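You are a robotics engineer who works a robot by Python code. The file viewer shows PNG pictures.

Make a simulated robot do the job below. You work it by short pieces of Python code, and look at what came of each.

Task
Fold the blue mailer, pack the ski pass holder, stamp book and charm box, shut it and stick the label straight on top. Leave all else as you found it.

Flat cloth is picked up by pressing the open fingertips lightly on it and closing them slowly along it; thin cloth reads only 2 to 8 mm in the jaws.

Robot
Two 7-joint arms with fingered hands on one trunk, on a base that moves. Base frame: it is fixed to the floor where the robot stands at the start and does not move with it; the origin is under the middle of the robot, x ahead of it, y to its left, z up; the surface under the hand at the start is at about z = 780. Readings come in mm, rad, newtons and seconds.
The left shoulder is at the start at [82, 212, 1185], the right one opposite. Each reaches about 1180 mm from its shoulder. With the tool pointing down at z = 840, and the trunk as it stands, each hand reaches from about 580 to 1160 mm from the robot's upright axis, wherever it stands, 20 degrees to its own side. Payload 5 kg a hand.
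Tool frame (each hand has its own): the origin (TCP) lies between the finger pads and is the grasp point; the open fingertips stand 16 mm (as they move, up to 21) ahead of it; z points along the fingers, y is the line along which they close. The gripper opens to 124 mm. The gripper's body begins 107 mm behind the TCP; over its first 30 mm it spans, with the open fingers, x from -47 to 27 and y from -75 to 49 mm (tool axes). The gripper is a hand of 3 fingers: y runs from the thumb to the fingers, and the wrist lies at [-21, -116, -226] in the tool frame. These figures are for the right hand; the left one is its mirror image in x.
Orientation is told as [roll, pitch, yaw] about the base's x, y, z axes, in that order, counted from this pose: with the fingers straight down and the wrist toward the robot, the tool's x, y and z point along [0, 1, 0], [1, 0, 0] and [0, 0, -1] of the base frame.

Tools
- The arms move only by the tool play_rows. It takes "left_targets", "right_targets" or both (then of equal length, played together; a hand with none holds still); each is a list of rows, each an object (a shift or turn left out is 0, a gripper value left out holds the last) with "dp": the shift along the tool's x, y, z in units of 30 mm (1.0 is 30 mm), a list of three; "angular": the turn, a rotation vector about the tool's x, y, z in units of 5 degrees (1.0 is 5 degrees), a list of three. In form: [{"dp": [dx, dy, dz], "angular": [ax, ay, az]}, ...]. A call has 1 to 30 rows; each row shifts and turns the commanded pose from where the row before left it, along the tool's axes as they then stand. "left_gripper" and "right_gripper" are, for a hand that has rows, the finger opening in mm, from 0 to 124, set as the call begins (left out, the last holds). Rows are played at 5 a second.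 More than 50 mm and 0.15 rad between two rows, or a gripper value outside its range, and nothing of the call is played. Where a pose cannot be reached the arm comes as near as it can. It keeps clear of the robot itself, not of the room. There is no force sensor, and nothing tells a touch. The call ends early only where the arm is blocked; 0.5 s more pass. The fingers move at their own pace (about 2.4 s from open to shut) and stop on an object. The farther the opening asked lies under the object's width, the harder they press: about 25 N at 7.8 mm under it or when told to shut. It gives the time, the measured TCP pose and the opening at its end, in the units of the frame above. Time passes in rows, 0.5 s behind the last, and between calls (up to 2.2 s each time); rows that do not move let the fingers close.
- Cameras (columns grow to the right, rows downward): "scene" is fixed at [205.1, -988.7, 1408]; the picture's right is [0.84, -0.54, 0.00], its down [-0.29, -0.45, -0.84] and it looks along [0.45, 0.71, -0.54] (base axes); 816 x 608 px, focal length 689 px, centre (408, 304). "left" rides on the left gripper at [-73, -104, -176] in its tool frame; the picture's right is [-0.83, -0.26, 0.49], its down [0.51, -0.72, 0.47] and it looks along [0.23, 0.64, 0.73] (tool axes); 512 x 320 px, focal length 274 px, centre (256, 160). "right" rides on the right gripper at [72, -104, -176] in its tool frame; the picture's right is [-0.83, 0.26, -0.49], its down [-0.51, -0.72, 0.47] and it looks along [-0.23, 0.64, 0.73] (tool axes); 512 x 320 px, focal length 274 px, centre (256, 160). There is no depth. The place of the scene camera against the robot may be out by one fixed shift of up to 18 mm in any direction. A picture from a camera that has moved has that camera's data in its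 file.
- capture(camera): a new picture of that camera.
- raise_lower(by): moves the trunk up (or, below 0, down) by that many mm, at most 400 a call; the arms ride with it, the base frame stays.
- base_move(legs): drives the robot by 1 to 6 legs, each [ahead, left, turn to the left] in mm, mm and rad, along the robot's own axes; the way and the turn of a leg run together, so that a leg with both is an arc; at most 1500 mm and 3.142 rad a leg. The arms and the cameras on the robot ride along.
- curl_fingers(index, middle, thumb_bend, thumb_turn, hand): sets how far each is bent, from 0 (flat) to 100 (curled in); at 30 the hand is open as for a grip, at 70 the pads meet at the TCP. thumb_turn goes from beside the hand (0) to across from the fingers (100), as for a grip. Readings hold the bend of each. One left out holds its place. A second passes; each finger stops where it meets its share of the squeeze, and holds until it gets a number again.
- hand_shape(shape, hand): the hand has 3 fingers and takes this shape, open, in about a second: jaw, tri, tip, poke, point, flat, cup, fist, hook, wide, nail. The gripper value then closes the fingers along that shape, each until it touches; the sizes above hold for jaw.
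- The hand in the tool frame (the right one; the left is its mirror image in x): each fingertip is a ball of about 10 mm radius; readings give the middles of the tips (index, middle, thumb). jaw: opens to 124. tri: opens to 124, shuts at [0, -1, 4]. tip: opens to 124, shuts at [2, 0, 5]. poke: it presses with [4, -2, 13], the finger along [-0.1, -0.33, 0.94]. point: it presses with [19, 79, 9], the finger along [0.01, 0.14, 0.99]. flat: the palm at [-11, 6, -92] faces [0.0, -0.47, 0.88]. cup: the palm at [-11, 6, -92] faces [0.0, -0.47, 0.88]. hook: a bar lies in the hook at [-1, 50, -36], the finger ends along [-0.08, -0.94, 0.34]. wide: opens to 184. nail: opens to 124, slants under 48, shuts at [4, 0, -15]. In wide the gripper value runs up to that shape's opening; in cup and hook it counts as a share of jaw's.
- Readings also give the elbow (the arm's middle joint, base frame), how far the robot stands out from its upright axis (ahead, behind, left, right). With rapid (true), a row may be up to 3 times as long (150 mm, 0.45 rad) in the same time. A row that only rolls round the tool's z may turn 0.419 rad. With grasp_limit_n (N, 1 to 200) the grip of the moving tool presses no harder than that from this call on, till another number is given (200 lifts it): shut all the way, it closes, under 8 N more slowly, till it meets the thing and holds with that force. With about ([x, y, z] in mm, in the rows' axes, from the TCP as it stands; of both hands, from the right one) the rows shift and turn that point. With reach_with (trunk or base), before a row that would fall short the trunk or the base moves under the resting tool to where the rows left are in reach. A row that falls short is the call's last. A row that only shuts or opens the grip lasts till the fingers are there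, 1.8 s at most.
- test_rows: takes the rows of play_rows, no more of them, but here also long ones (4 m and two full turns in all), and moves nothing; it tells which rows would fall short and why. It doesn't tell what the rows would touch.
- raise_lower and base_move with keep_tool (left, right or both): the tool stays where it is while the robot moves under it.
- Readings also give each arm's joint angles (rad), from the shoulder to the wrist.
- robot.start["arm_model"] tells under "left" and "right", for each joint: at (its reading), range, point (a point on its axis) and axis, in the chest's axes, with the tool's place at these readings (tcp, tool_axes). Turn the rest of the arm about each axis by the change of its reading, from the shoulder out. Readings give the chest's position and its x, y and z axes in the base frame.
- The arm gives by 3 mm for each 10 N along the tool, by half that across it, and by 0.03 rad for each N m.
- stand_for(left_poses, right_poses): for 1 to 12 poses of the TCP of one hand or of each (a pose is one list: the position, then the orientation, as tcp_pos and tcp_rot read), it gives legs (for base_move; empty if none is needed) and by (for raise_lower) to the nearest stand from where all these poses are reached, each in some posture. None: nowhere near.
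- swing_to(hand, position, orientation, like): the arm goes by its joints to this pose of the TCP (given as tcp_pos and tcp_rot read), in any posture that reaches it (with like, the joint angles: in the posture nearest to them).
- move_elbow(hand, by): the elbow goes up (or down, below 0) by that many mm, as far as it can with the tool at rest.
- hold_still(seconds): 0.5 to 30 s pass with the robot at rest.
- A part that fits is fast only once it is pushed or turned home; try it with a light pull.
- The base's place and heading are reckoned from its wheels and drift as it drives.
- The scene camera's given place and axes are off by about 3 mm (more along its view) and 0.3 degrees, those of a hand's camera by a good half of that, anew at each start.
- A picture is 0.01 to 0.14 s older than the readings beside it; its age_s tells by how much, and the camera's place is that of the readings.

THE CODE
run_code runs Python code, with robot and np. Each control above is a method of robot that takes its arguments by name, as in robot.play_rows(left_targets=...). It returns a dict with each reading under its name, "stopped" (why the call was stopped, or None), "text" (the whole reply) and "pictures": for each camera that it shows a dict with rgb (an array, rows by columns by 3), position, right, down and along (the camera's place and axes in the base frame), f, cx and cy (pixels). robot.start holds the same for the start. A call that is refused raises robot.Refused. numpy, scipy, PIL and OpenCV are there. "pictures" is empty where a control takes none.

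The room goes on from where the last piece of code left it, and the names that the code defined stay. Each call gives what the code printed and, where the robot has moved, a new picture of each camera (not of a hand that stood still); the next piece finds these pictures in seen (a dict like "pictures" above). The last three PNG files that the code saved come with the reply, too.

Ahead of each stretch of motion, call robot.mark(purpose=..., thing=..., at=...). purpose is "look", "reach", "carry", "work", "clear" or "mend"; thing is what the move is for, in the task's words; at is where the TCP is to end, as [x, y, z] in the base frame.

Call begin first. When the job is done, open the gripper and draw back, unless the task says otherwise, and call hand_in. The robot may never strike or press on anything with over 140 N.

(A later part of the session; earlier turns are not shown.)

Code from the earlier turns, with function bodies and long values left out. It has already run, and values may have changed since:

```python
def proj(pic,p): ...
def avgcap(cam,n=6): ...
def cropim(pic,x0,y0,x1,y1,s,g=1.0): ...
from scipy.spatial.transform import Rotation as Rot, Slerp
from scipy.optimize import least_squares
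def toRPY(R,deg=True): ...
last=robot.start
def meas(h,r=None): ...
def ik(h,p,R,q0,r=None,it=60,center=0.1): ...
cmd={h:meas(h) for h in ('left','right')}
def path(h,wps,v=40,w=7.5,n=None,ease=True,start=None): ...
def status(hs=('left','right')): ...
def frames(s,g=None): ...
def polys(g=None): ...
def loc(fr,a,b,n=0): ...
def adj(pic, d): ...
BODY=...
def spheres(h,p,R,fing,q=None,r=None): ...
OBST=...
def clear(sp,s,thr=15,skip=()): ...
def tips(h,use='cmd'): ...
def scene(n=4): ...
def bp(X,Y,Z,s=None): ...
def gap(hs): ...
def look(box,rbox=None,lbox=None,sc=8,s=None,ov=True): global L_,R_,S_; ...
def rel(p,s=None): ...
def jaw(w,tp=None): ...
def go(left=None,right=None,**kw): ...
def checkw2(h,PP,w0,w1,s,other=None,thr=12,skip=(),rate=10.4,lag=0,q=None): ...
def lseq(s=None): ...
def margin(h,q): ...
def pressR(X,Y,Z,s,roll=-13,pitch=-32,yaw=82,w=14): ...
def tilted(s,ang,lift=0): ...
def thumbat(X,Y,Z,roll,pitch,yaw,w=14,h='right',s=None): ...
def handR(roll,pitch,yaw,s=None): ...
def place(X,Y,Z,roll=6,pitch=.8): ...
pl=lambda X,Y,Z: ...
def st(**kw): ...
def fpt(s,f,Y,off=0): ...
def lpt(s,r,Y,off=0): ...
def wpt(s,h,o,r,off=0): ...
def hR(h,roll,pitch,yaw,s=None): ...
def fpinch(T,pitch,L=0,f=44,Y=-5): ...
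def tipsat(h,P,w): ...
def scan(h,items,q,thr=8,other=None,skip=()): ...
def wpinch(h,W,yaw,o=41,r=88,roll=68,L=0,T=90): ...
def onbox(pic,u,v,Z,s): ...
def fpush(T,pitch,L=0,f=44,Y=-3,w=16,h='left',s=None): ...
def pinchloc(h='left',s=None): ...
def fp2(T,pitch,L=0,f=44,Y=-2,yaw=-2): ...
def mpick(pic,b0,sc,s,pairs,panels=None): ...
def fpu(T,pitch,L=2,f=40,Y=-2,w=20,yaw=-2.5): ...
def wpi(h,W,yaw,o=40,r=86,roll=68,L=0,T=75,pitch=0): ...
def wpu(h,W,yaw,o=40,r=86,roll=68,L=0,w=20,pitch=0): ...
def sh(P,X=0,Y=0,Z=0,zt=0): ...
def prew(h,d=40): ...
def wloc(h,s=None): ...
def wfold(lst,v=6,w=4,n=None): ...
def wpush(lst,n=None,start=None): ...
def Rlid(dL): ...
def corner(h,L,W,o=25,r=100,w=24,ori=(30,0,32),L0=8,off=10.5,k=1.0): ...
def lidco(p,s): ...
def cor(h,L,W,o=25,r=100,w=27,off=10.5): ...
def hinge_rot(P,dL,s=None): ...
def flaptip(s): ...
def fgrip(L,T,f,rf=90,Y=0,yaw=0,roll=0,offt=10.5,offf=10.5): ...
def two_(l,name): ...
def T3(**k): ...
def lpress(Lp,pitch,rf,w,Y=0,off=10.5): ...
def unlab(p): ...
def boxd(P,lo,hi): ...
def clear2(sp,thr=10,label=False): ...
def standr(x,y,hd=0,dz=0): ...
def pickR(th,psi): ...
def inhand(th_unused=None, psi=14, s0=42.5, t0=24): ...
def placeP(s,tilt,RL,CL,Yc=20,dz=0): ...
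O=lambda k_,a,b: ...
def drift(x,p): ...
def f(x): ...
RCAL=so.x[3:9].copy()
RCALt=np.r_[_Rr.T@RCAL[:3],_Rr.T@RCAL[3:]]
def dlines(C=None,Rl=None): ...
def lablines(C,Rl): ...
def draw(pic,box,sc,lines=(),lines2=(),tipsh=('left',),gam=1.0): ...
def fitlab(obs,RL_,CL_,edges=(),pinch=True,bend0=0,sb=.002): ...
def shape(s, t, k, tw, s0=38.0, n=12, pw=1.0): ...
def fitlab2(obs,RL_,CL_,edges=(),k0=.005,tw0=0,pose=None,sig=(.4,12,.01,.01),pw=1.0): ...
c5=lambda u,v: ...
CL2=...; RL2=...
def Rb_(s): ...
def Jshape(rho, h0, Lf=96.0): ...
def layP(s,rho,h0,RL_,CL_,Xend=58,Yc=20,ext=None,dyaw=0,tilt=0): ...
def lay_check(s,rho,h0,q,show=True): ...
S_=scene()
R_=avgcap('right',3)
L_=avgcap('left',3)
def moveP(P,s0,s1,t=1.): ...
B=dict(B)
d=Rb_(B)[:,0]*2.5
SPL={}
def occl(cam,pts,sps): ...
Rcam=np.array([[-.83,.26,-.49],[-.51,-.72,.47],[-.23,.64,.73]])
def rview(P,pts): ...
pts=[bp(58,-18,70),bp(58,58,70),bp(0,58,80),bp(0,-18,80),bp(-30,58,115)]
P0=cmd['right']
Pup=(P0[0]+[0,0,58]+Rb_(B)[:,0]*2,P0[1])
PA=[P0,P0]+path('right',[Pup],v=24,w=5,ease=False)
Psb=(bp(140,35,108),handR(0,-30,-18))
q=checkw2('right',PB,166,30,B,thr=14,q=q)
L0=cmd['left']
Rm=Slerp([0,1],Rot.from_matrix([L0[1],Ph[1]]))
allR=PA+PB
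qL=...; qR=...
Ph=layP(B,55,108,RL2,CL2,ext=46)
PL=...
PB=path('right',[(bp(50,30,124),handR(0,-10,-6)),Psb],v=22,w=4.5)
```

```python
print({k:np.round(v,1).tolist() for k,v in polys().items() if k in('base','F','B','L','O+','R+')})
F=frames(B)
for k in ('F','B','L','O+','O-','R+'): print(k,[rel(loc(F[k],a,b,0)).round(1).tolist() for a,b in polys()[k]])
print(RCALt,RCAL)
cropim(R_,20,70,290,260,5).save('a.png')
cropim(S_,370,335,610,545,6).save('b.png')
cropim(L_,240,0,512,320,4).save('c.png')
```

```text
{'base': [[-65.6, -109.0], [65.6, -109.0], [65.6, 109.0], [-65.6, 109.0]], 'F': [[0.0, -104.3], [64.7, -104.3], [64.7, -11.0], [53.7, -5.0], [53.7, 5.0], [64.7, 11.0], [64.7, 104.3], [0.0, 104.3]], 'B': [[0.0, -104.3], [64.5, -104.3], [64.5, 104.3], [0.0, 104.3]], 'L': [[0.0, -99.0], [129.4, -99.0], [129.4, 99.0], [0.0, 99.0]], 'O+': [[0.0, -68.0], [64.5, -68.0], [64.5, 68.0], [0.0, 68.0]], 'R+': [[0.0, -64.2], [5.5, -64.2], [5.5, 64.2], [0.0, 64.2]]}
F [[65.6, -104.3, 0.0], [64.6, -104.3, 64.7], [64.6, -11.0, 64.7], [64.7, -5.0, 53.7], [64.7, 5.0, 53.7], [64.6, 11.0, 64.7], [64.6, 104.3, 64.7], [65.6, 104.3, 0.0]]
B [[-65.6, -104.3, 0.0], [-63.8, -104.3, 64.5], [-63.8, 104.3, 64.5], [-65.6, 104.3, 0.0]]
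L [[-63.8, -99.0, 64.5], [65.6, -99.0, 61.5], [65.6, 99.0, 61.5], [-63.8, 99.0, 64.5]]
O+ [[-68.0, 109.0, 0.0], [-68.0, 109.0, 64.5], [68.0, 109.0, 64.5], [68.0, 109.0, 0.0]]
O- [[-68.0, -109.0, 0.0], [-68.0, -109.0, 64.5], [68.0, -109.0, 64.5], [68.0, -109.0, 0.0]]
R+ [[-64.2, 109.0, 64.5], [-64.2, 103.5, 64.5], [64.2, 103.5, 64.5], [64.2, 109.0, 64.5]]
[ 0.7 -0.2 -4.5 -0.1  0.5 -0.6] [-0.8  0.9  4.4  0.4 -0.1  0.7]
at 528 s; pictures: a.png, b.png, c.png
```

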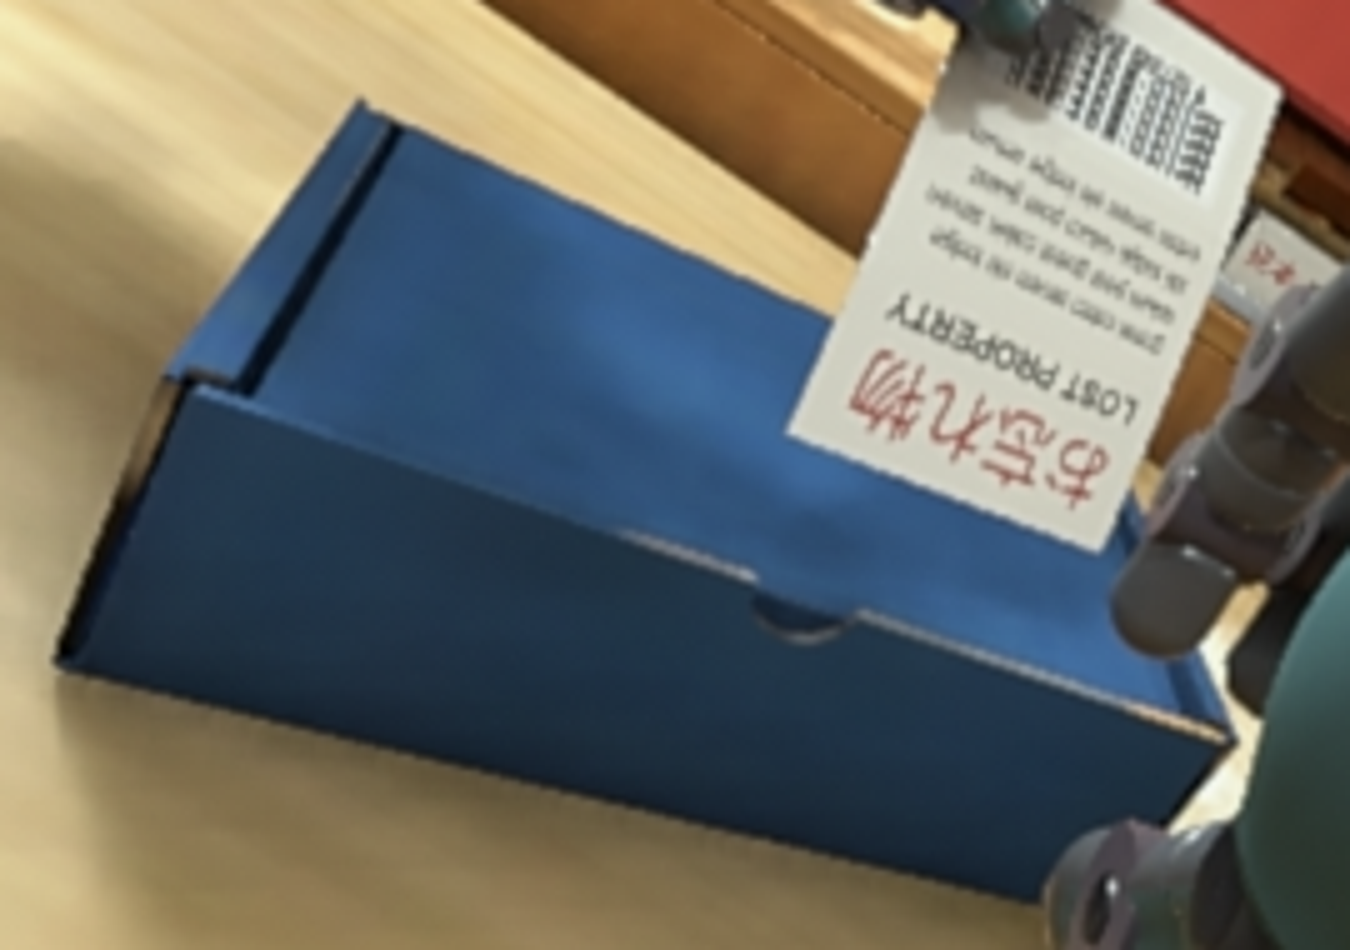

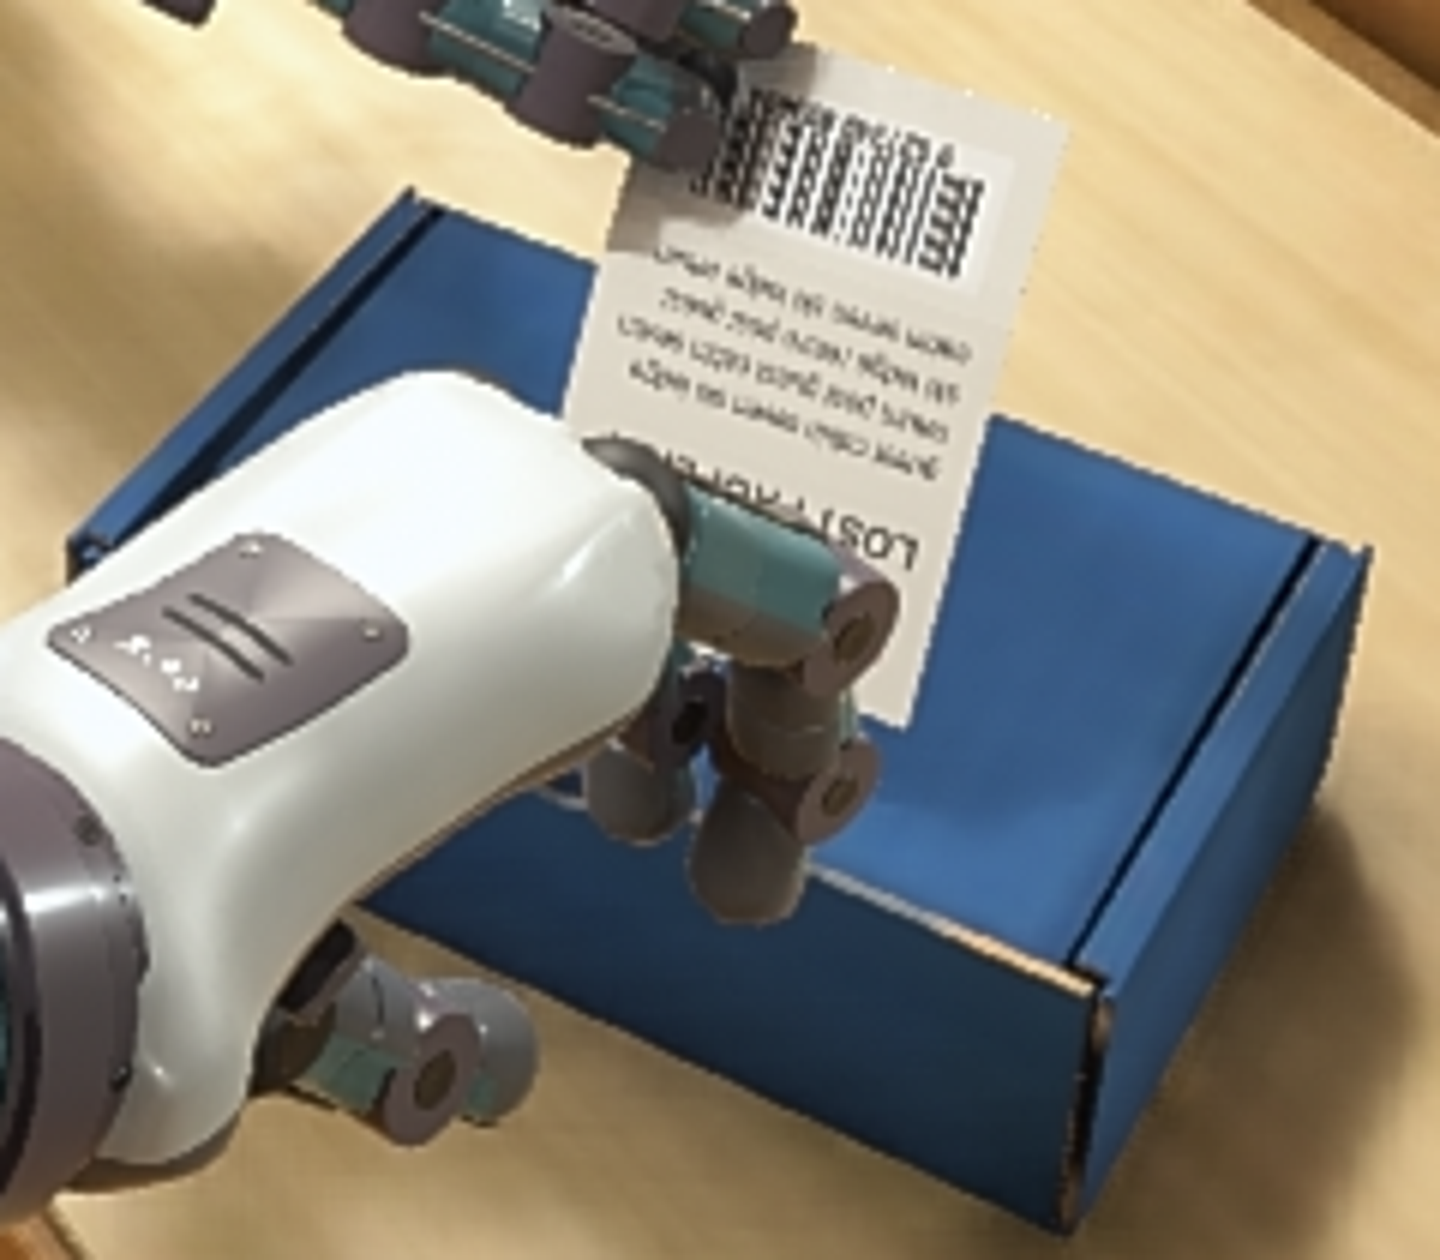

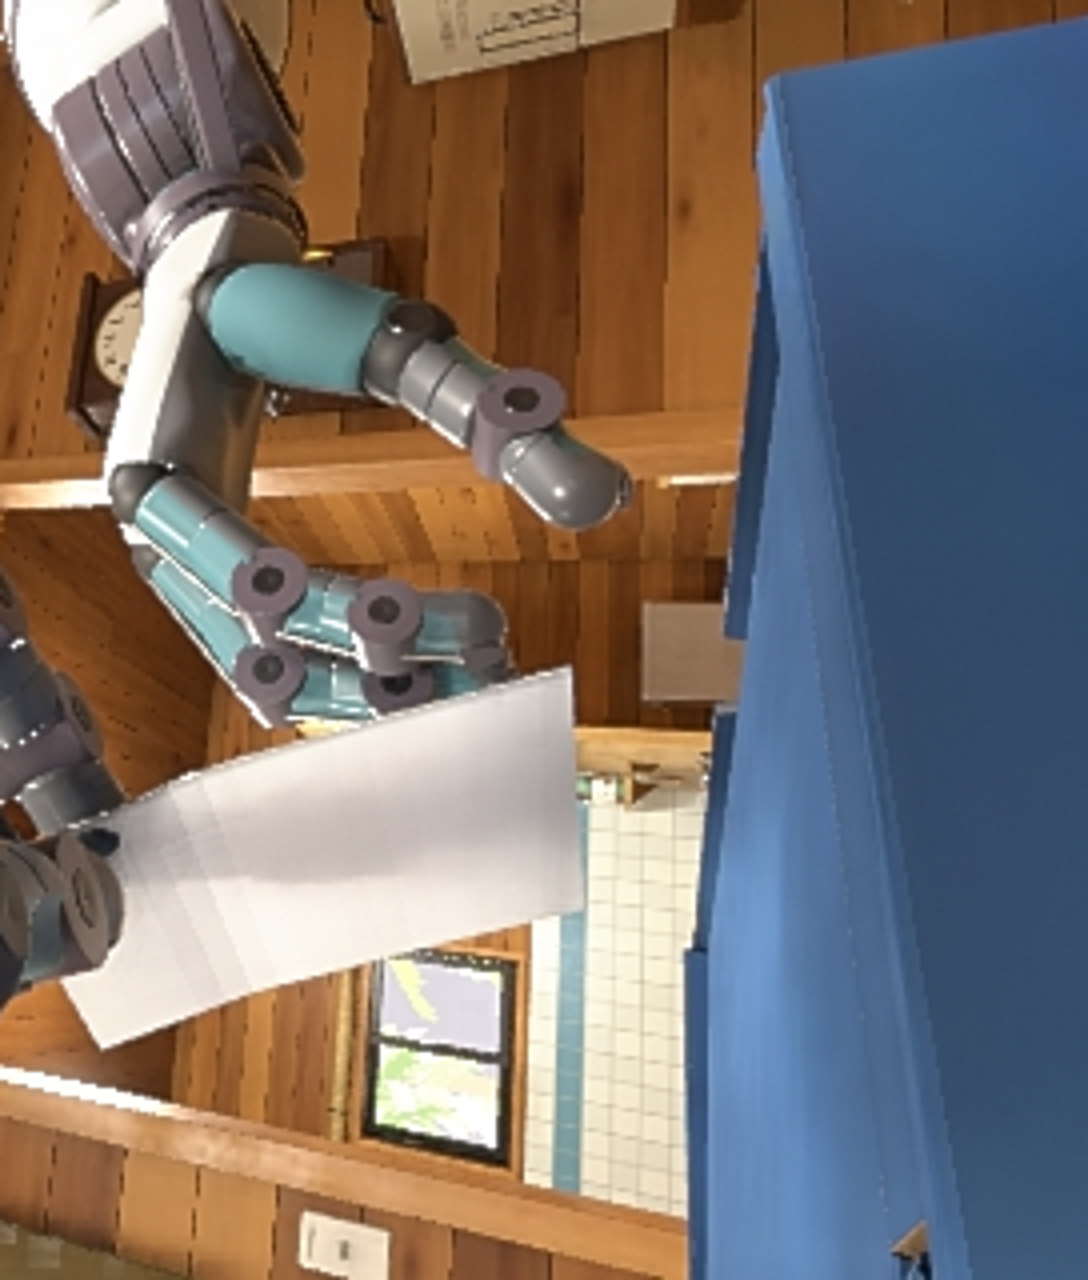

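```python
def px(o,sc,u,v): return np.array([u,v])/sc+np.array(o)
def adjt(pic,d,Rt): return adj(pic,np.r_[Rt@d[:3],Rt@d[3:6]])
oR=lambda u,v:px((20,70),5,u,v);oS=lambda u,v:px((370,335),6,u,v);oL=lambda u,v:px((240,0),4,u,v)
BO={'R':[(('c',-1,-1,1),oR(360,98)),(('c',1,-1,1),oR(164,376)),(('c',1,-1,0),oR(54,662)),(('c',1,1,1),oR(1240,741)),((65.5,-11,64.7),oR(755,587)),((65.5,11,64.7),oR(858,619)),((-64.5,-99,65.3),oR(405,128)),((65.5,-104.3,64.7),oR(190,392))],
    'S':[(('c',-1,-1,1),oS(409,186)),(('c',1,-1,1),oS(66,543)),(('c',-1,1,1),oS(1374,548)),(('c',1,1,1),oS(1113,1004)),(('c',1,1,0),oS(1074,1238)),((-64.5,-99,65.3),oS(446,209)),((-64.5,99,65.3),oS(1314,536))],
    'L':[(('c',1,-1,1),oL(770,78)),((64.5,-11,64.7),oL(725,637)),((64.5,11,64.7),oL(715,712)),((64.2,103,65.3),oL(685,950))]}
LO={'R':{'NL':oR(787,433),'NR':oR(1101,553),'FR':oR(1285,93)},'S':{'NR':oS(908,730),'FR':oS(1072,126)},'L':{'NL':oL(570,666),'NR':oL(582,910),'FR':oL(102,1051)}}
RtR=meas('right')[1];RtL=meas('left')[1]
def bundle():
    x0=np.r_[B['x'],B['y'],B['yaw'],68,109.7,65.3,RCALt,np.zeros(6),bp(58,-18,90),bp(58,58,90),bp(0,58,190)]
    def un(x):
        s=dict(B,x=x[0],y=x[1],yaw=x[2]);cams={'S':S_,'R':adjt(R_,x[6:12],RtR),'L':adjt(L_,x[12:18],RtL)}
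        return s,cams,dict(NL=x[18:21],NR=x[21:24],FR=x[24:27])
    def f(x):
        s,cams,W=un(x);r=[]
        for c in BO:
            for p,uv in BO[c]:
                P=(p[1]*x[3],p[2]*x[4],p[3]*x[5]) if p[0]=='c' else p
                r+=list((proj(cams[c],bp(*P,s))-uv)/.7)
        for c in LO:
            for n,uv in LO[c].items(): r+=list((proj(cams[c],W[n])-uv)/.4)
        return np.r_[r,(np.linalg.norm(W['NL']-W['NR'])-76.4)/1,(x[3:6]-x0[3:6])/1,(x[6:9]-x0[6:9])/2.5,(x[9:12]-x0[9:12])/.4,x[12:15]/3,x[15:18]/.5]
    so=least_squares(f,x0,loss='soft_l1');print(so.fun.round(1));print(so.x[:18].round(2));return so.x,*un(so.x)
xb,sB,cams,W=bundle();B=sB;RC2=xb[6:12].copy();LC2=xb[12:18].copy()
for n in W:print(n,rel(W[n]).round(1))
print(np.linalg.norm(W['NL']-W['NR']),np.linalg.norm(W['FR']-W['NR']),[rel(t).round(1) for t in tips('left','meas')])
p,R=meas('left')
print('model',[rel(p+R@(CL2+RL2@np.array([s,t,0]))).round(1) for s,t in[(-58,38.2),(-58,-38.2),(58,-38.2),(58,38.2)]])
```

```text
[ 0.4  0.6  0.4 -0.  -2.5  3.7  0.2  0.6 -0.2 -2.8 -0.  -1.9  0.1 -0.4  3.7 -0.9 -0.8  0.5  0.2 -0.6 -1.   0.5  0.2 -1.2 -0.6  2.5 -1.2  0.5  0.1  1.   0.
 -0.2 -0.5  0.4  0.1  1.2  1.  -0.1 -0.3  0.3  0.1  0.3 -0.5 -0.2  0.4 -1.2  0.6  0.3 -0.3  0.2  0.4 -0.4 -0.2 -0.3 -0.1 -1.  -0.4  0.5  0.1  1.6  0.4  1.1
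 -0.2  0.2  0.7 -0.7 -0.1  0.8 -0.7  1.2]
[ 619.1 -510.  -154.3   67.   109.3   65.8    1.1    4.    -3.5    0.4    0.4   -0.5    1.9   -2.    -0.4    0.4   -0.3    0.6]
NL [ 52.6 -16.3  89.4]
NR [47.5 59.8 88. ]
FR [ -4.2  58.1 188.7]
76.3205440298504 113.17198382621982 [array([ 20.3,  -8.7, 177.7]), array([  7.5,  -2.8, 196.7]), array([  2.5,  -5.9, 176.2])]
model [array([ 69.5, -13.5,  96.8]), array([68.5, 62.9, 97. ]), array([  2.4,  61.9, 192.3]), array([  3.4, -14.5, 192.2])]
at 528 s; pictures: none, as the robot has not moved
```

```python
ST={'NL':(-58,38.2),'NR':(-58,-38.2),'FR':(58,-38.2)}
obs=[(cams[c],ST[n],uv) for c in LO for n,uv in LO[c].items()]
edges=[(cams['L'],38.2,oL(190,774)),(cams['L'],38.2,oL(130,802)),(cams['L'],38.2,oL(380,716)),(cams['L'],-38.2,oL(270,988)),(cams['L'],-38.2,oL(440,943)),
       (cams['R'],38.2,oR(870,238)),(cams['R'],38.2,oR(945,65)),(cams['R'],-38.2,oR(1205,300)),(cams['S'],38.2,oS(600,245)),(cams['S'],38.2,oS(565,405)),(cams['S'],-38.2,oS(990,410))]
for pw in (1,2):
    RL3,CL3,kt,W3,ln=fitlab2(obs,RL2,CL2,edges,pw=pw)
    print({n:rel(W3[n]).round(1).tolist() for n in W3});print((Rb_(B).T@R@RL3).round(3).tolist(),np.degrees(Rot.from_matrix(RL2.T@RL3).as_rotvec()).round(1),CL3-CL2)
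draw(cams['L'],(240,120,440,300),6,ln).save('c.png');draw(cams['R'],(150,40,310,200),7,ln).save('b.png')
```

```text
res [-1.1  0.5 -0.9  1.1  1.  -1.7 -0.5  0.2  1.5 -1.7  0.7 -0.6  1.9 -0.7 -2.3  0.7  0.6 -1.5  0.2  0.1 -0.4 -0.5 -0.2 -1.5 -1.   0.4 -0.6  1.8] pinch at [44.7 26.7  2.7] bend/twist deg [10.1  0.7]
{'NL': [52.7, -16.8, 89.0], 'NR': [47.7, 59.5, 87.1], 'FR': [-4.9, 58.6, 190.2], 'FL': [-0.7, -17.7, 191.7]}
[[-0.542, 0.054, 0.839], [-0.014, -0.998, 0.056], [0.84, 0.019, 0.542]] [ 2.7 -1.9  0.4] [ 1.  -6.9 -4.4]
res [-1.   0.5 -0.9  1.1  1.  -1.6 -0.5  0.3  1.5 -1.7  0.6 -0.7  1.8 -0.8 -2.3  0.7  0.5 -1.6  0.4 -0.1 -0.  -0.4 -0.2 -1.5 -1.   0.4 -0.6  2. ] pinch at [44.6 26.7  2.9] bend/twist deg [10.4  1. ]
{'NL': [52.7, -16.8, 89.0], 'NR': [47.8, 59.5, 87.1], 'FR': [-4.9, 58.6, 190.2], 'FL': [-1.1, -17.7, 191.4]}
[[-0.557, 0.049, 0.829], [-0.014, -0.999, 0.05], [0.83, 0.016, 0.557]] [ 2.3 -0.9  0.4] [ 1.1 -6.1 -4.3]
at 528 s; pictures: c.png, b.png
```

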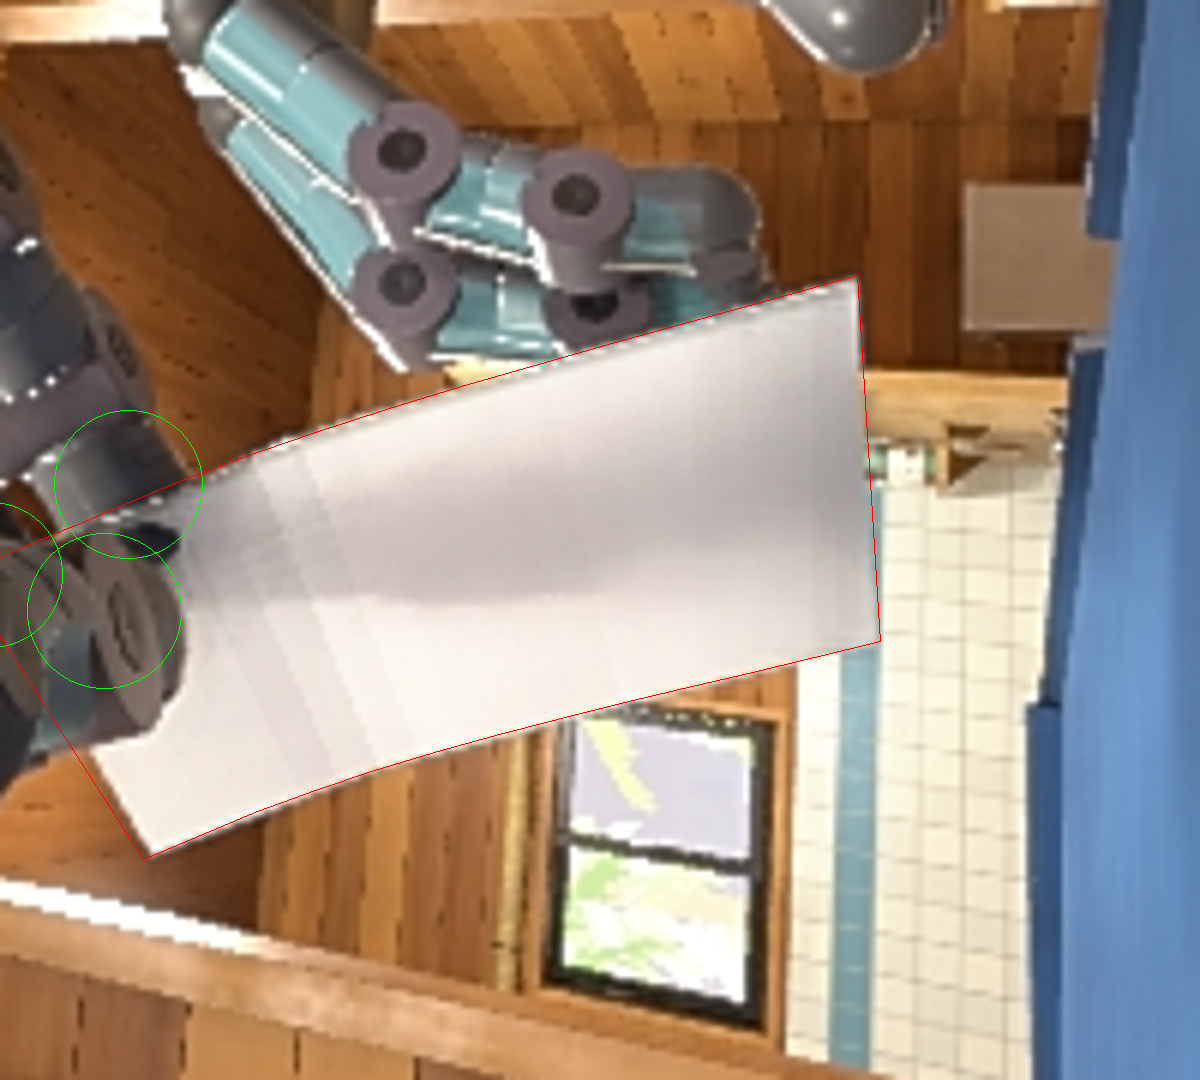

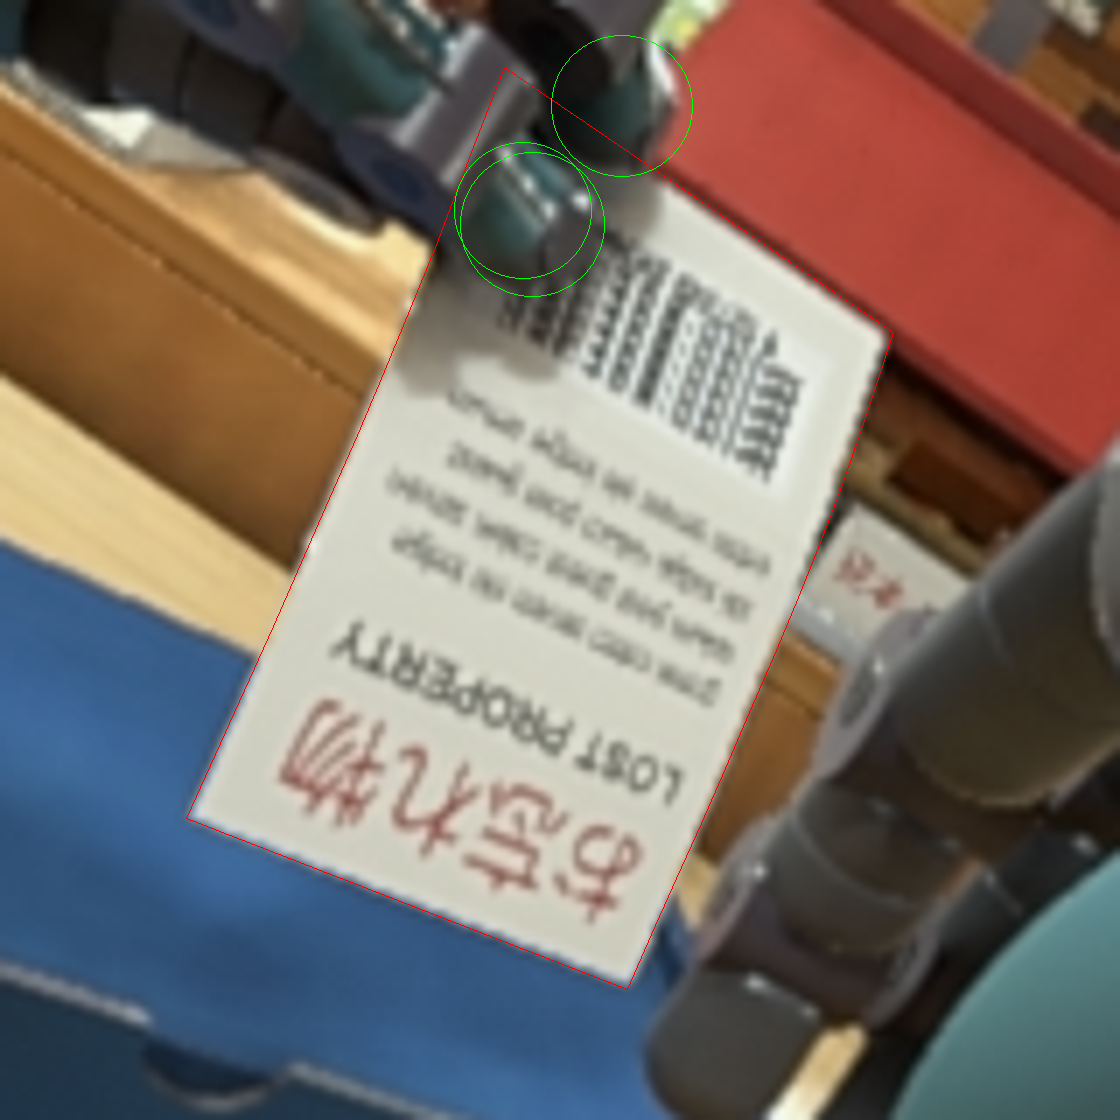

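```python
RL2_old,CL2_old=RL2,CL2;RL2,CL2=RL3,CL3
def lp(rho,h,ext=None,**kw):
    e=Jshape(rho,h)[0] if ext is None else ext
    return layP(B,rho,h-3,RL2,CL2,ext=e,**kw)
def droop(rho):
    k=kt[0]*np.cos(np.radians(rho+9))/np.cos(np.radians(56.2+8));t=shape(-58,0,k,0,pw=2)-[38,0,0];a=np.radians(rho)
    return -(t[0]*np.sin(a)+t[2]*np.cos(a)),-(t[0]*np.cos(a)-t[2]*np.sin(a))
q=np.array(last['left_joint angles'])
print(droop(56.2))
for rho in (56,52,48,44,40):print(rho,np.round(droop(rho),1))
for rho,h,e in [(50,86,50),(48,81,52),(44,78,56),(48,71,64),(52,70,None),(55,66,None),(58,62,None),(62,56,None),(66,50,None),(70,45,None),(72,40,None)]:
    P=lp(rho,h,e);q,er=ik('left',*P,q,it=80,center=.02);sp=spheres('left',*P,jaw(0),q)
    print(rho,h,np.round(Jshape(rho,h),1),P[0].round(0),round(er,1),q.round(2),clear2(sp,35),clear(sp,B,15,skip=tuple(OBST)))
print(BODY)
```

```text
(np.float64(85.97562129118594), np.float64(42.44501823725214))
56 [85.9 42.7]
52 [83.6 46.9]
48 [81.  51.1]
44 [78.2 55.2]
40 [75.2 59.2]
50 86 [41.2  0.  71.6] [ 611. -503.  941.] 0.0 [ 1.4  0.4 -1.2  1.5 -0.2  0.8  0.3] {('cam', 'mat'): 9.0, ('cam', 'table'): 16.8} {}
48 81 [51.   0.  62.8] [ 613. -502.  936.] 0.0 [ 1.4  0.4 -1.1  1.5 -0.2  0.8  0.3] {('cam', 'mat'): 0.6, ('wrist', 'mat'): 35.0, ('forearm', 'mat'): 33.1, ('cam', 'table'): 8.4} {}
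44 78 [55.4  0.  59.9] [ 617. -500.  932.] 0.0 [ 1.4  0.3 -1.1  1.4 -0.2  0.8  0.3] {('cam', 'mat'): -8.9, ('wrist', 'mat'): 20.2, ('forearm', 'mat'): 18.6, ('cam', 'table'): -1.1, ('wrist', 'table'): 28.0, ('forearm', 'table'): 26.4} {}
48 71 [64.6  0.  47.5] [ 624. -497.  926.] 0.0 [ 1.4  0.4 -1.1  1.4 -0.2  0.8  0.3] {('cam', 'mat'): -9.4, ('wrist', 'mat'): 25.0, ('forearm', 'mat'): 23.8, ('cam', 'table'): -1.6, ('wrist', 'table'): 32.8, ('forearm', 'table'): 31.6} {}
52 70 [65.6  0.  44.3] [ 625. -496.  925.] 0.0 [ 1.4  0.4 -1.1  1.4 -0.3  0.8  0.3] {('cam', 'mat'): -3.4, ('forearm', 'mat'): 34.4, ('cam', 'table'): 4.4} {}
55 66 [69.2  0.  38. ] [ 628. -495.  921.] 0.0 [ 1.4  0.4 -1.1  1.4 -0.3  0.8  0.3] {('cam', 'mat'): -1.7, ('cam', 'table'): 6.1} {}
58 62 [72.1  0.  32. ] [ 631. -494.  917.] 0.0 [ 1.4  0.4 -1.1  1.4 -0.4  0.8  0.3] {('cam', 'mat'): 0.2, ('cam', 'table'): 8.0} {}
62 56 [75.6  0.  23.9] [ 634. -492.  911.] 0.0 [ 1.4  0.4 -1.1  1.4 -0.4  0.8  0.3] {('cam', 'mat'): 2.5, ('cam', 'table'): 10.3} {}
66 50 [78.1  0.  16.1] [ 636. -491.  906.] 0.0 [ 1.4  0.4 -1.1  1.4 -0.5  0.8  0.3] {('cam', 'mat'): 5.3, ('cam', 'table'): 13.1} {}
70 45 [79.4  0.   9.5] [ 636. -491.  901.] 0.0 [ 1.5  0.4 -1.1  1.5 -0.6  0.8  0.4] {('cam', 'mat'): 9.5, ('cam', 'table'): 17.3} {}
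72 40 [80.7  0.   3.9] [ 637. -491.  896.] 0.0 [ 1.4  0.4 -1.1  1.5 -0.6  0.8  0.4] {('cam', 'mat'): 9.2, ('cam', 'table'): 17.0} {}
[('wrist', (-21, -116, -226), (-21, -116, -226), 65, 65), ('wrist', (-21, -116, -226), (-21, -72, -168), 50, 48), ('wrist', (-18, -60, -150), (-12, -38, -127), 36, 33), ('palm', (12, -35, -122), (16, 42, -78), 18, 15), ('palm', (-18, -35, -122), (-18, 45, -78), 18, 15), ('cam', (76, -112, -185), (40, -110, -185), 26, 20)]
at 528 s; pictures: none, as the robot has not moved
```

```python
q=np.array(last['left_joint angles'])
for rho,h,e in [(54,88.8,44.8),(54,84.8,44.8),(57,79,None),(60,73,None),(64,62,None),(68,52,None),(72,45,None),(76,39,None)]:
    P=lp(rho,h,e);q,er=ik('left',*P,q,it=80,center=.02);sp=spheres('left',*P,jaw(0),q)
    print(rho,h,np.round(Jshape(rho,h),1),P[0].round(0),round(er,1),q.round(2),clear2(sp,25),clear(sp,B,15,skip=tuple(OBST)))
dr,ex=droop(54);P1=lp(54,dr+4.5,ex)
offL=meas('left')[0]-cmd['left'][0];P1c=(P1[0]-offL*.6,P1[1])
robot.mark(purpose="carry",thing="label",at=[float(x) for x in P1c[0]])
r=go(left=path('left',[P1c],n=4),quiet=True);status(['left'])
def cams_now(n=3):
    global S_,R_,L_
    S_=scene();R_=avgcap('right',n);L_=avgcap('left',n)
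    return {'S':S_,'R':adjt(R_,RC2,meas('right')[1]),'L':adjt(L_,LC2,meas('left')[1])}
cams=cams_now()
def target(Z0=63.,Z1=66.): return [[bp(58,-18.2,Z0),bp(58,58.2,Z0),bp(-58,58.2,Z1),bp(-58,-18.2,Z1),bp(58,-18.2,Z0)]]
def labl(k,tw=0):
    p,R=meas('left');pt=lambda s,t:p+R@(CL2+RL2@shape(s,t,k,tw,pw=2));ln=[pt(s,-38.2) for s in np.linspace(-58,58,13)]+[pt(s,38.2) for s in np.linspace(58,-58,13)];return [ln+ln[:1]]
ln=labl(kt[0]*1.04);print(rel(ln[0][0]).round(1),rel(ln[0][-2]).round(1))
draw(cams['R'],(140,70,300,220),8,ln,target()).save('b.png');draw(cams['L'],(240,110,450,300),6,ln,target()).save('c.png');draw(cams['S'],(440,340,600,510),7,ln,target()).save('a.png')
```

```text
54 88.8 [34.8  0.  76. ] [ 606. -505.  944.] 0.0 [ 1.4  0.4 -1.2  1.5 -0.2  0.7  0.3] {('cam', 'mat'): 19.2} {}
54 84.8 [44.6  0.  66.4] [ 606. -505.  940.] 0.0 [ 1.4  0.4 -1.2  1.5 -0.3  0.7  0.3] {('cam', 'mat'): 15.2, ('cam', 'table'): 23.0} {}
57 79 [54.5  0.  54.6] [ 615. -501.  934.] 0.0 [ 1.4  0.4 -1.2  1.5 -0.3  0.8  0.3] {('cam', 'mat'): 15.2, ('cam', 'table'): 23.0} {}
60 73 [61.9  0.  44.5] [ 621. -498.  928.] 0.0 [ 1.4  0.4 -1.1  1.5 -0.4  0.8  0.3] {('cam', 'mat'): 15.3, ('cam', 'table'): 23.1} {}
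64 62 [71.2  0.  29.6] [ 629. -494.  917.] 0.0 [ 1.4  0.4 -1.2  1.5 -0.4  0.8  0.3] {('cam', 'mat'): 12.9, ('cam', 'table'): 20.7} {}
68 52 [76.7  0.  17.3] [ 634. -492.  908.] 0.0 [ 1.5  0.4 -1.2  1.5 -0.5  0.8  0.3] {('cam', 'mat'): 11.8, ('cam', 'table'): 19.6} {}
72 45 [78.9  0.   8.8] [ 636. -491.  901.] 0.0 [ 1.5  0.4 -1.2  1.5 -0.6  0.8  0.4] {('cam', 'mat'): 14.2, ('cam', 'table'): 22.0} {}
76 39 [79.9  0.   1.5] [ 636. -491.  895.] 0.0 [ 1.5  0.4 -1.2  1.5 -0.7  0.8  0.4] {('cam', 'mat'): 17.9} {}
left tcp [ 606.2 -506.4  941.9] rpy [  84.2  -34.4 -168.2] | off cmd [-0.9 -2.7 -1.2] [0.1 0.1 0.2] | open 3.0 wide [70.0, 70.0, 72.0, 100.0]
   tips [[-8.1, 11.1, 3.9], [15.5, 9.8, 4.4], [0.2, -4.9, 2.3]] -> [[593.2, -512.2, 941.2], [607.8, -512.1, 959.8], [610.6, -507.8, 939.1]] q [1.461, 0.403, -1.21, 1.517, -0.206, 0.73, 0.271] elbow [521.1, 150.1, 921.9]
[58.4 58.8 65.1] [ 58.7 -17.6  65.3]
at 529 s; pictures: scene, left, b.png, c.png, a.png
```

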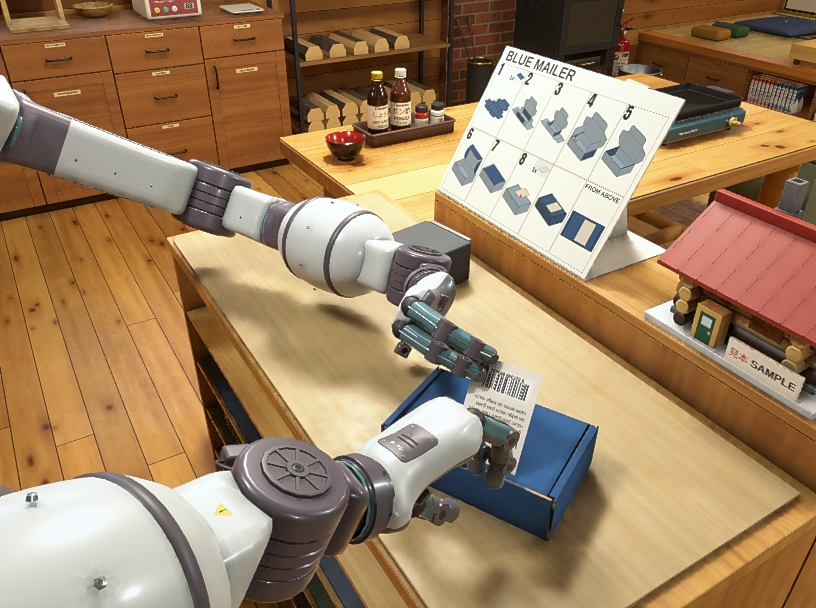

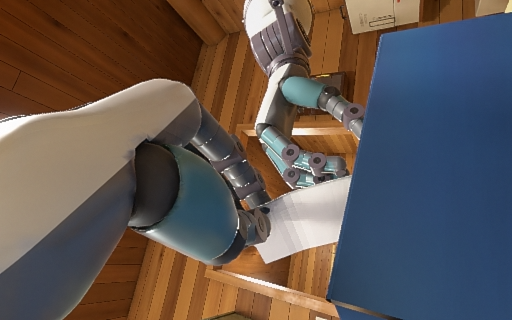

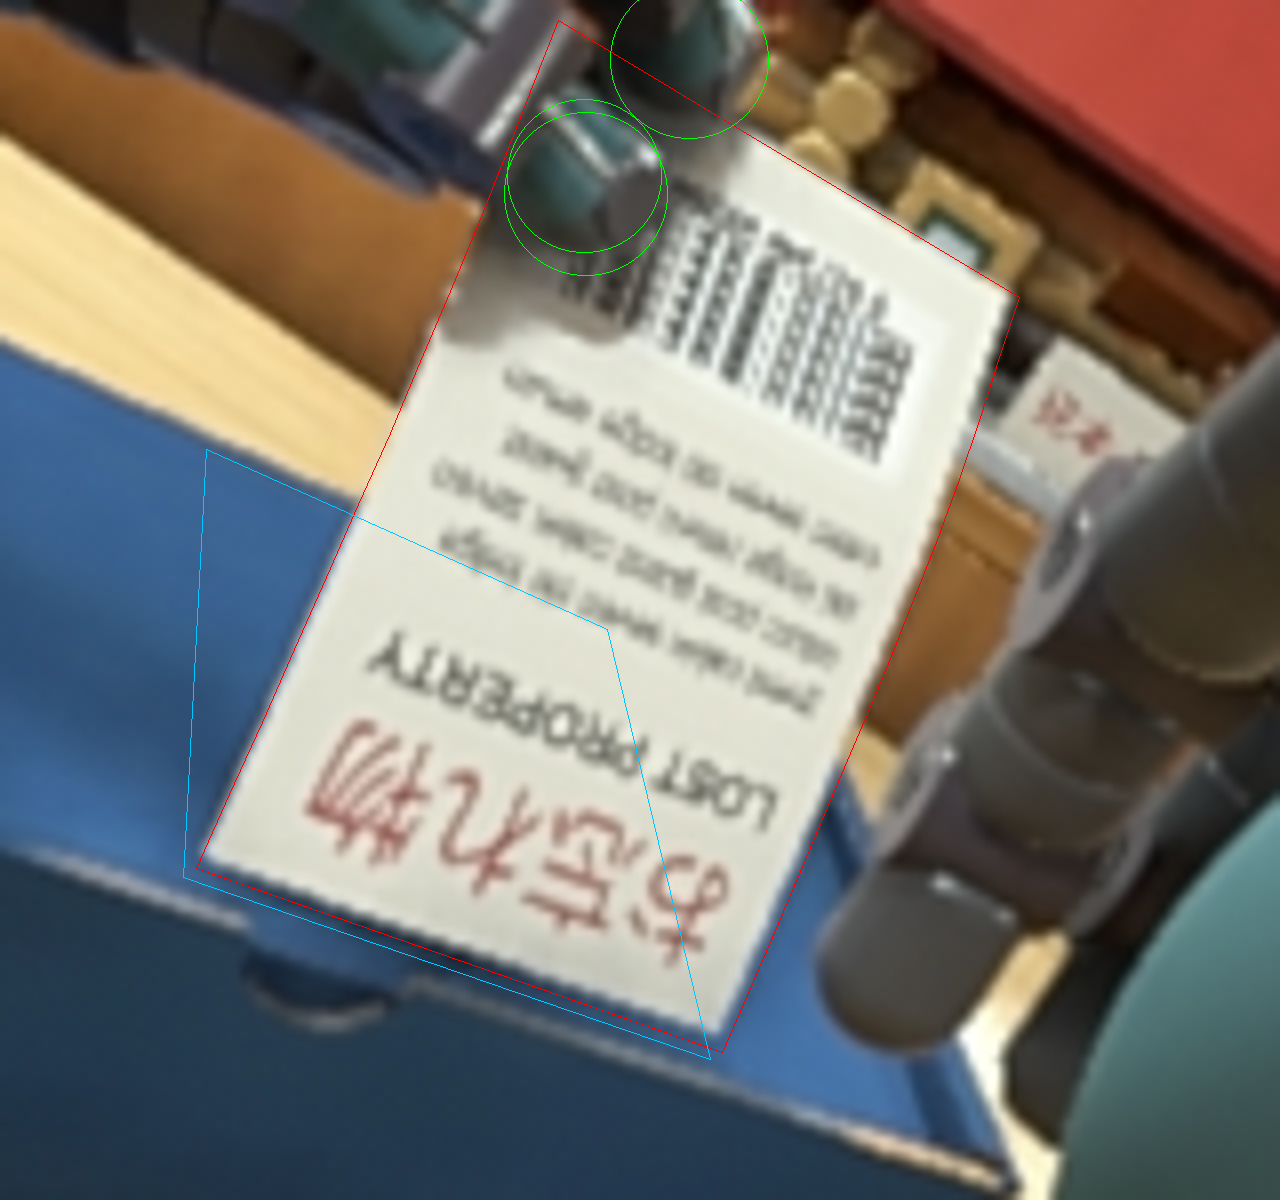

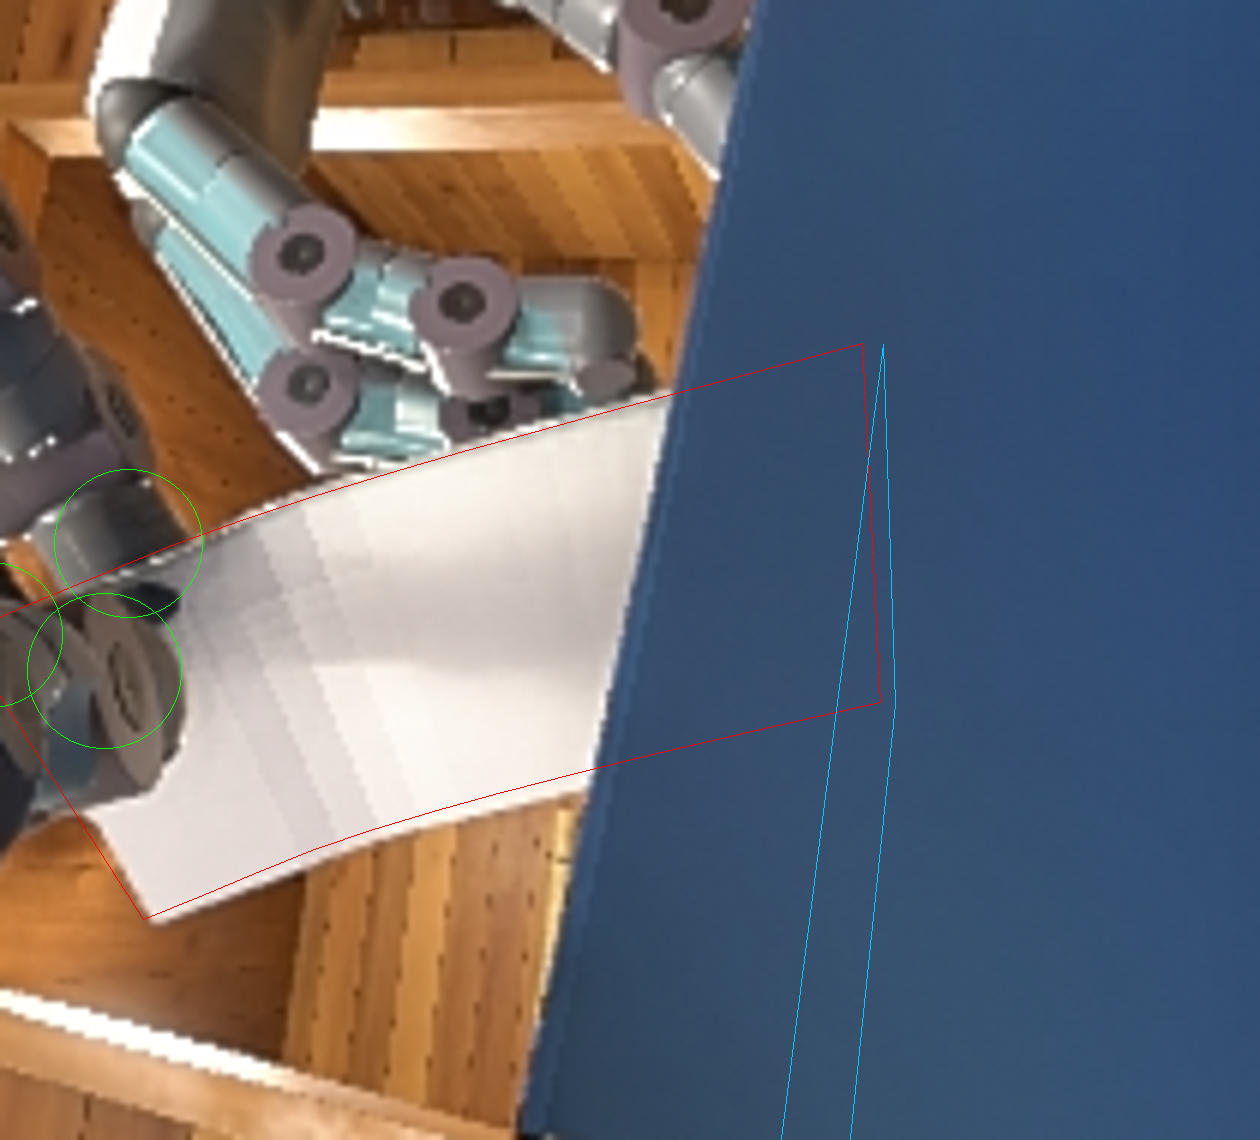

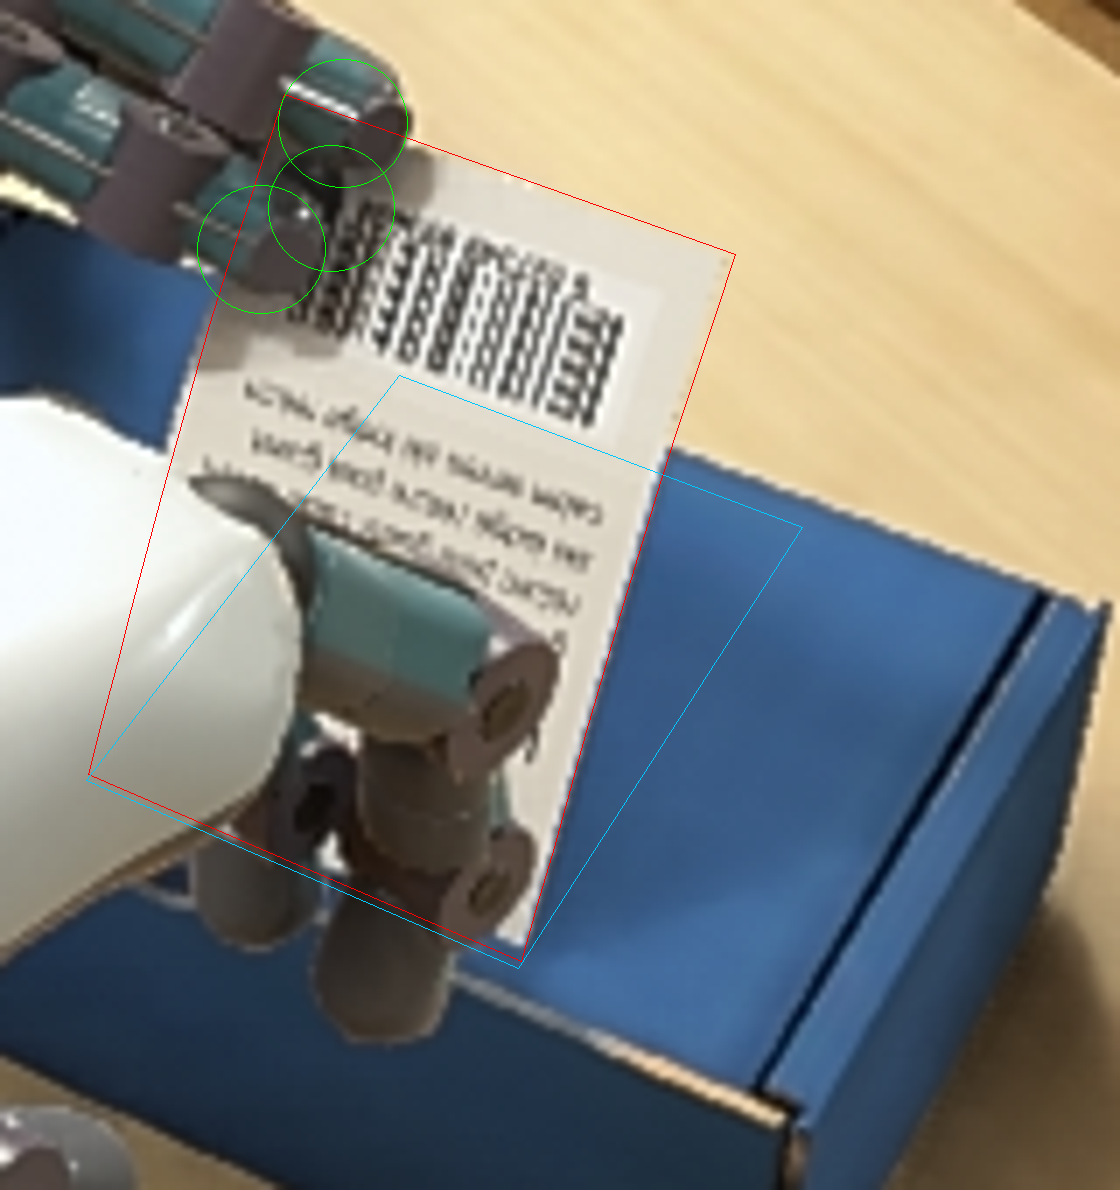

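```python
oR=lambda u,v:px((140,70),8,u,v);oS=lambda u,v:px((440,340),7,u,v);oL=lambda u,v:px((240,110),6,u,v)
LO={'R':{'NL':oR(203,859),'NR':oR(718,1037),'FR':oR(1013,295)},'S':{'NR':oS(524,948),'FR':oS(733,257)},'L':{'FR':oL(153,926)}}
obs=[(cams[c],ST[n],uv) for c in LO for n,uv in LO[c].items()]
edges=[(cams['L'],38.2,oL(670,390)),(cams['L'],38.2,oL(300,492)),(cams['L'],-38.2,oL(583,789)),(cams['L'],-38.2,oL(400,836)),
       (cams['R'],38.2,oR(400,410)),(cams['R'],38.2,oR(480,208)),(cams['R'],-38.2,oR(865,725)),(cams['S'],38.2,oS(167,450)),(cams['S'],-38.2,oS(668,447))]
RL3,CL3,kt3,W3,ln=fitlab2(obs,RL2,CL2,edges,pw=2)
p,R=meas('left')
print({n:rel(W3[n]).round(1).tolist() for n in W3});print((Rb_(B).T@R@RL3).round(3).tolist(),np.degrees(Rot.from_matrix(RL2.T@RL3).as_rotvec()).round(1),CL3-CL2)
def tri2(items):
    A=np.zeros((3,3));b=np.zeros(3)
    for pic,uv in items:
        d=np.array(pic['along'])+(uv[0]-pic['cx'])/pic['f']*np.array(pic['right'])+(uv[1]-pic['cy'])/pic['f']*np.array(pic['down']);d/=np.linalg.norm(d);M=np.eye(3)-np.outer(d,d);A+=M;b+=M@np.array(pic['position'])
    return np.linalg.solve(A,b)
print(rel(tri2([(cams[c],LO[c]['NR']) for c in 'RS'])),rel(tri2([(cams[c],LO[c]['FR']) for c in 'RSL'])))
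```

```text
res [-1.3  0.9 -1.3  1.2  0.2  0.1  0.6  1.3  0.8 -1.  -2.6  0.3 -0.  -0.2 -0.8 -0.8 -0.4 -1.4  2.  -0.8 -1.1  1. ] pinch at [44.5 26.6  1.5] bend/twist deg [11.4  0. ]
{'NL': [58.6, -17.9, 65.8], 'NR': [55.4, 58.4, 63.8], 'FR': [0.5, 58.7, 165.6], 'FL': [3.7, -17.6, 167.5]}
[[-0.579, 0.042, 0.814], [-0.003, -0.999, 0.049], [0.815, 0.026, 0.579]] [ 2.6 -0.6  0.2] [ 0.3 -0.2 -0.1]
[56.3 58.1 65.8] [  1.   58.6 164.8]
at 529 s; pictures: none, as the robot has not moved
```

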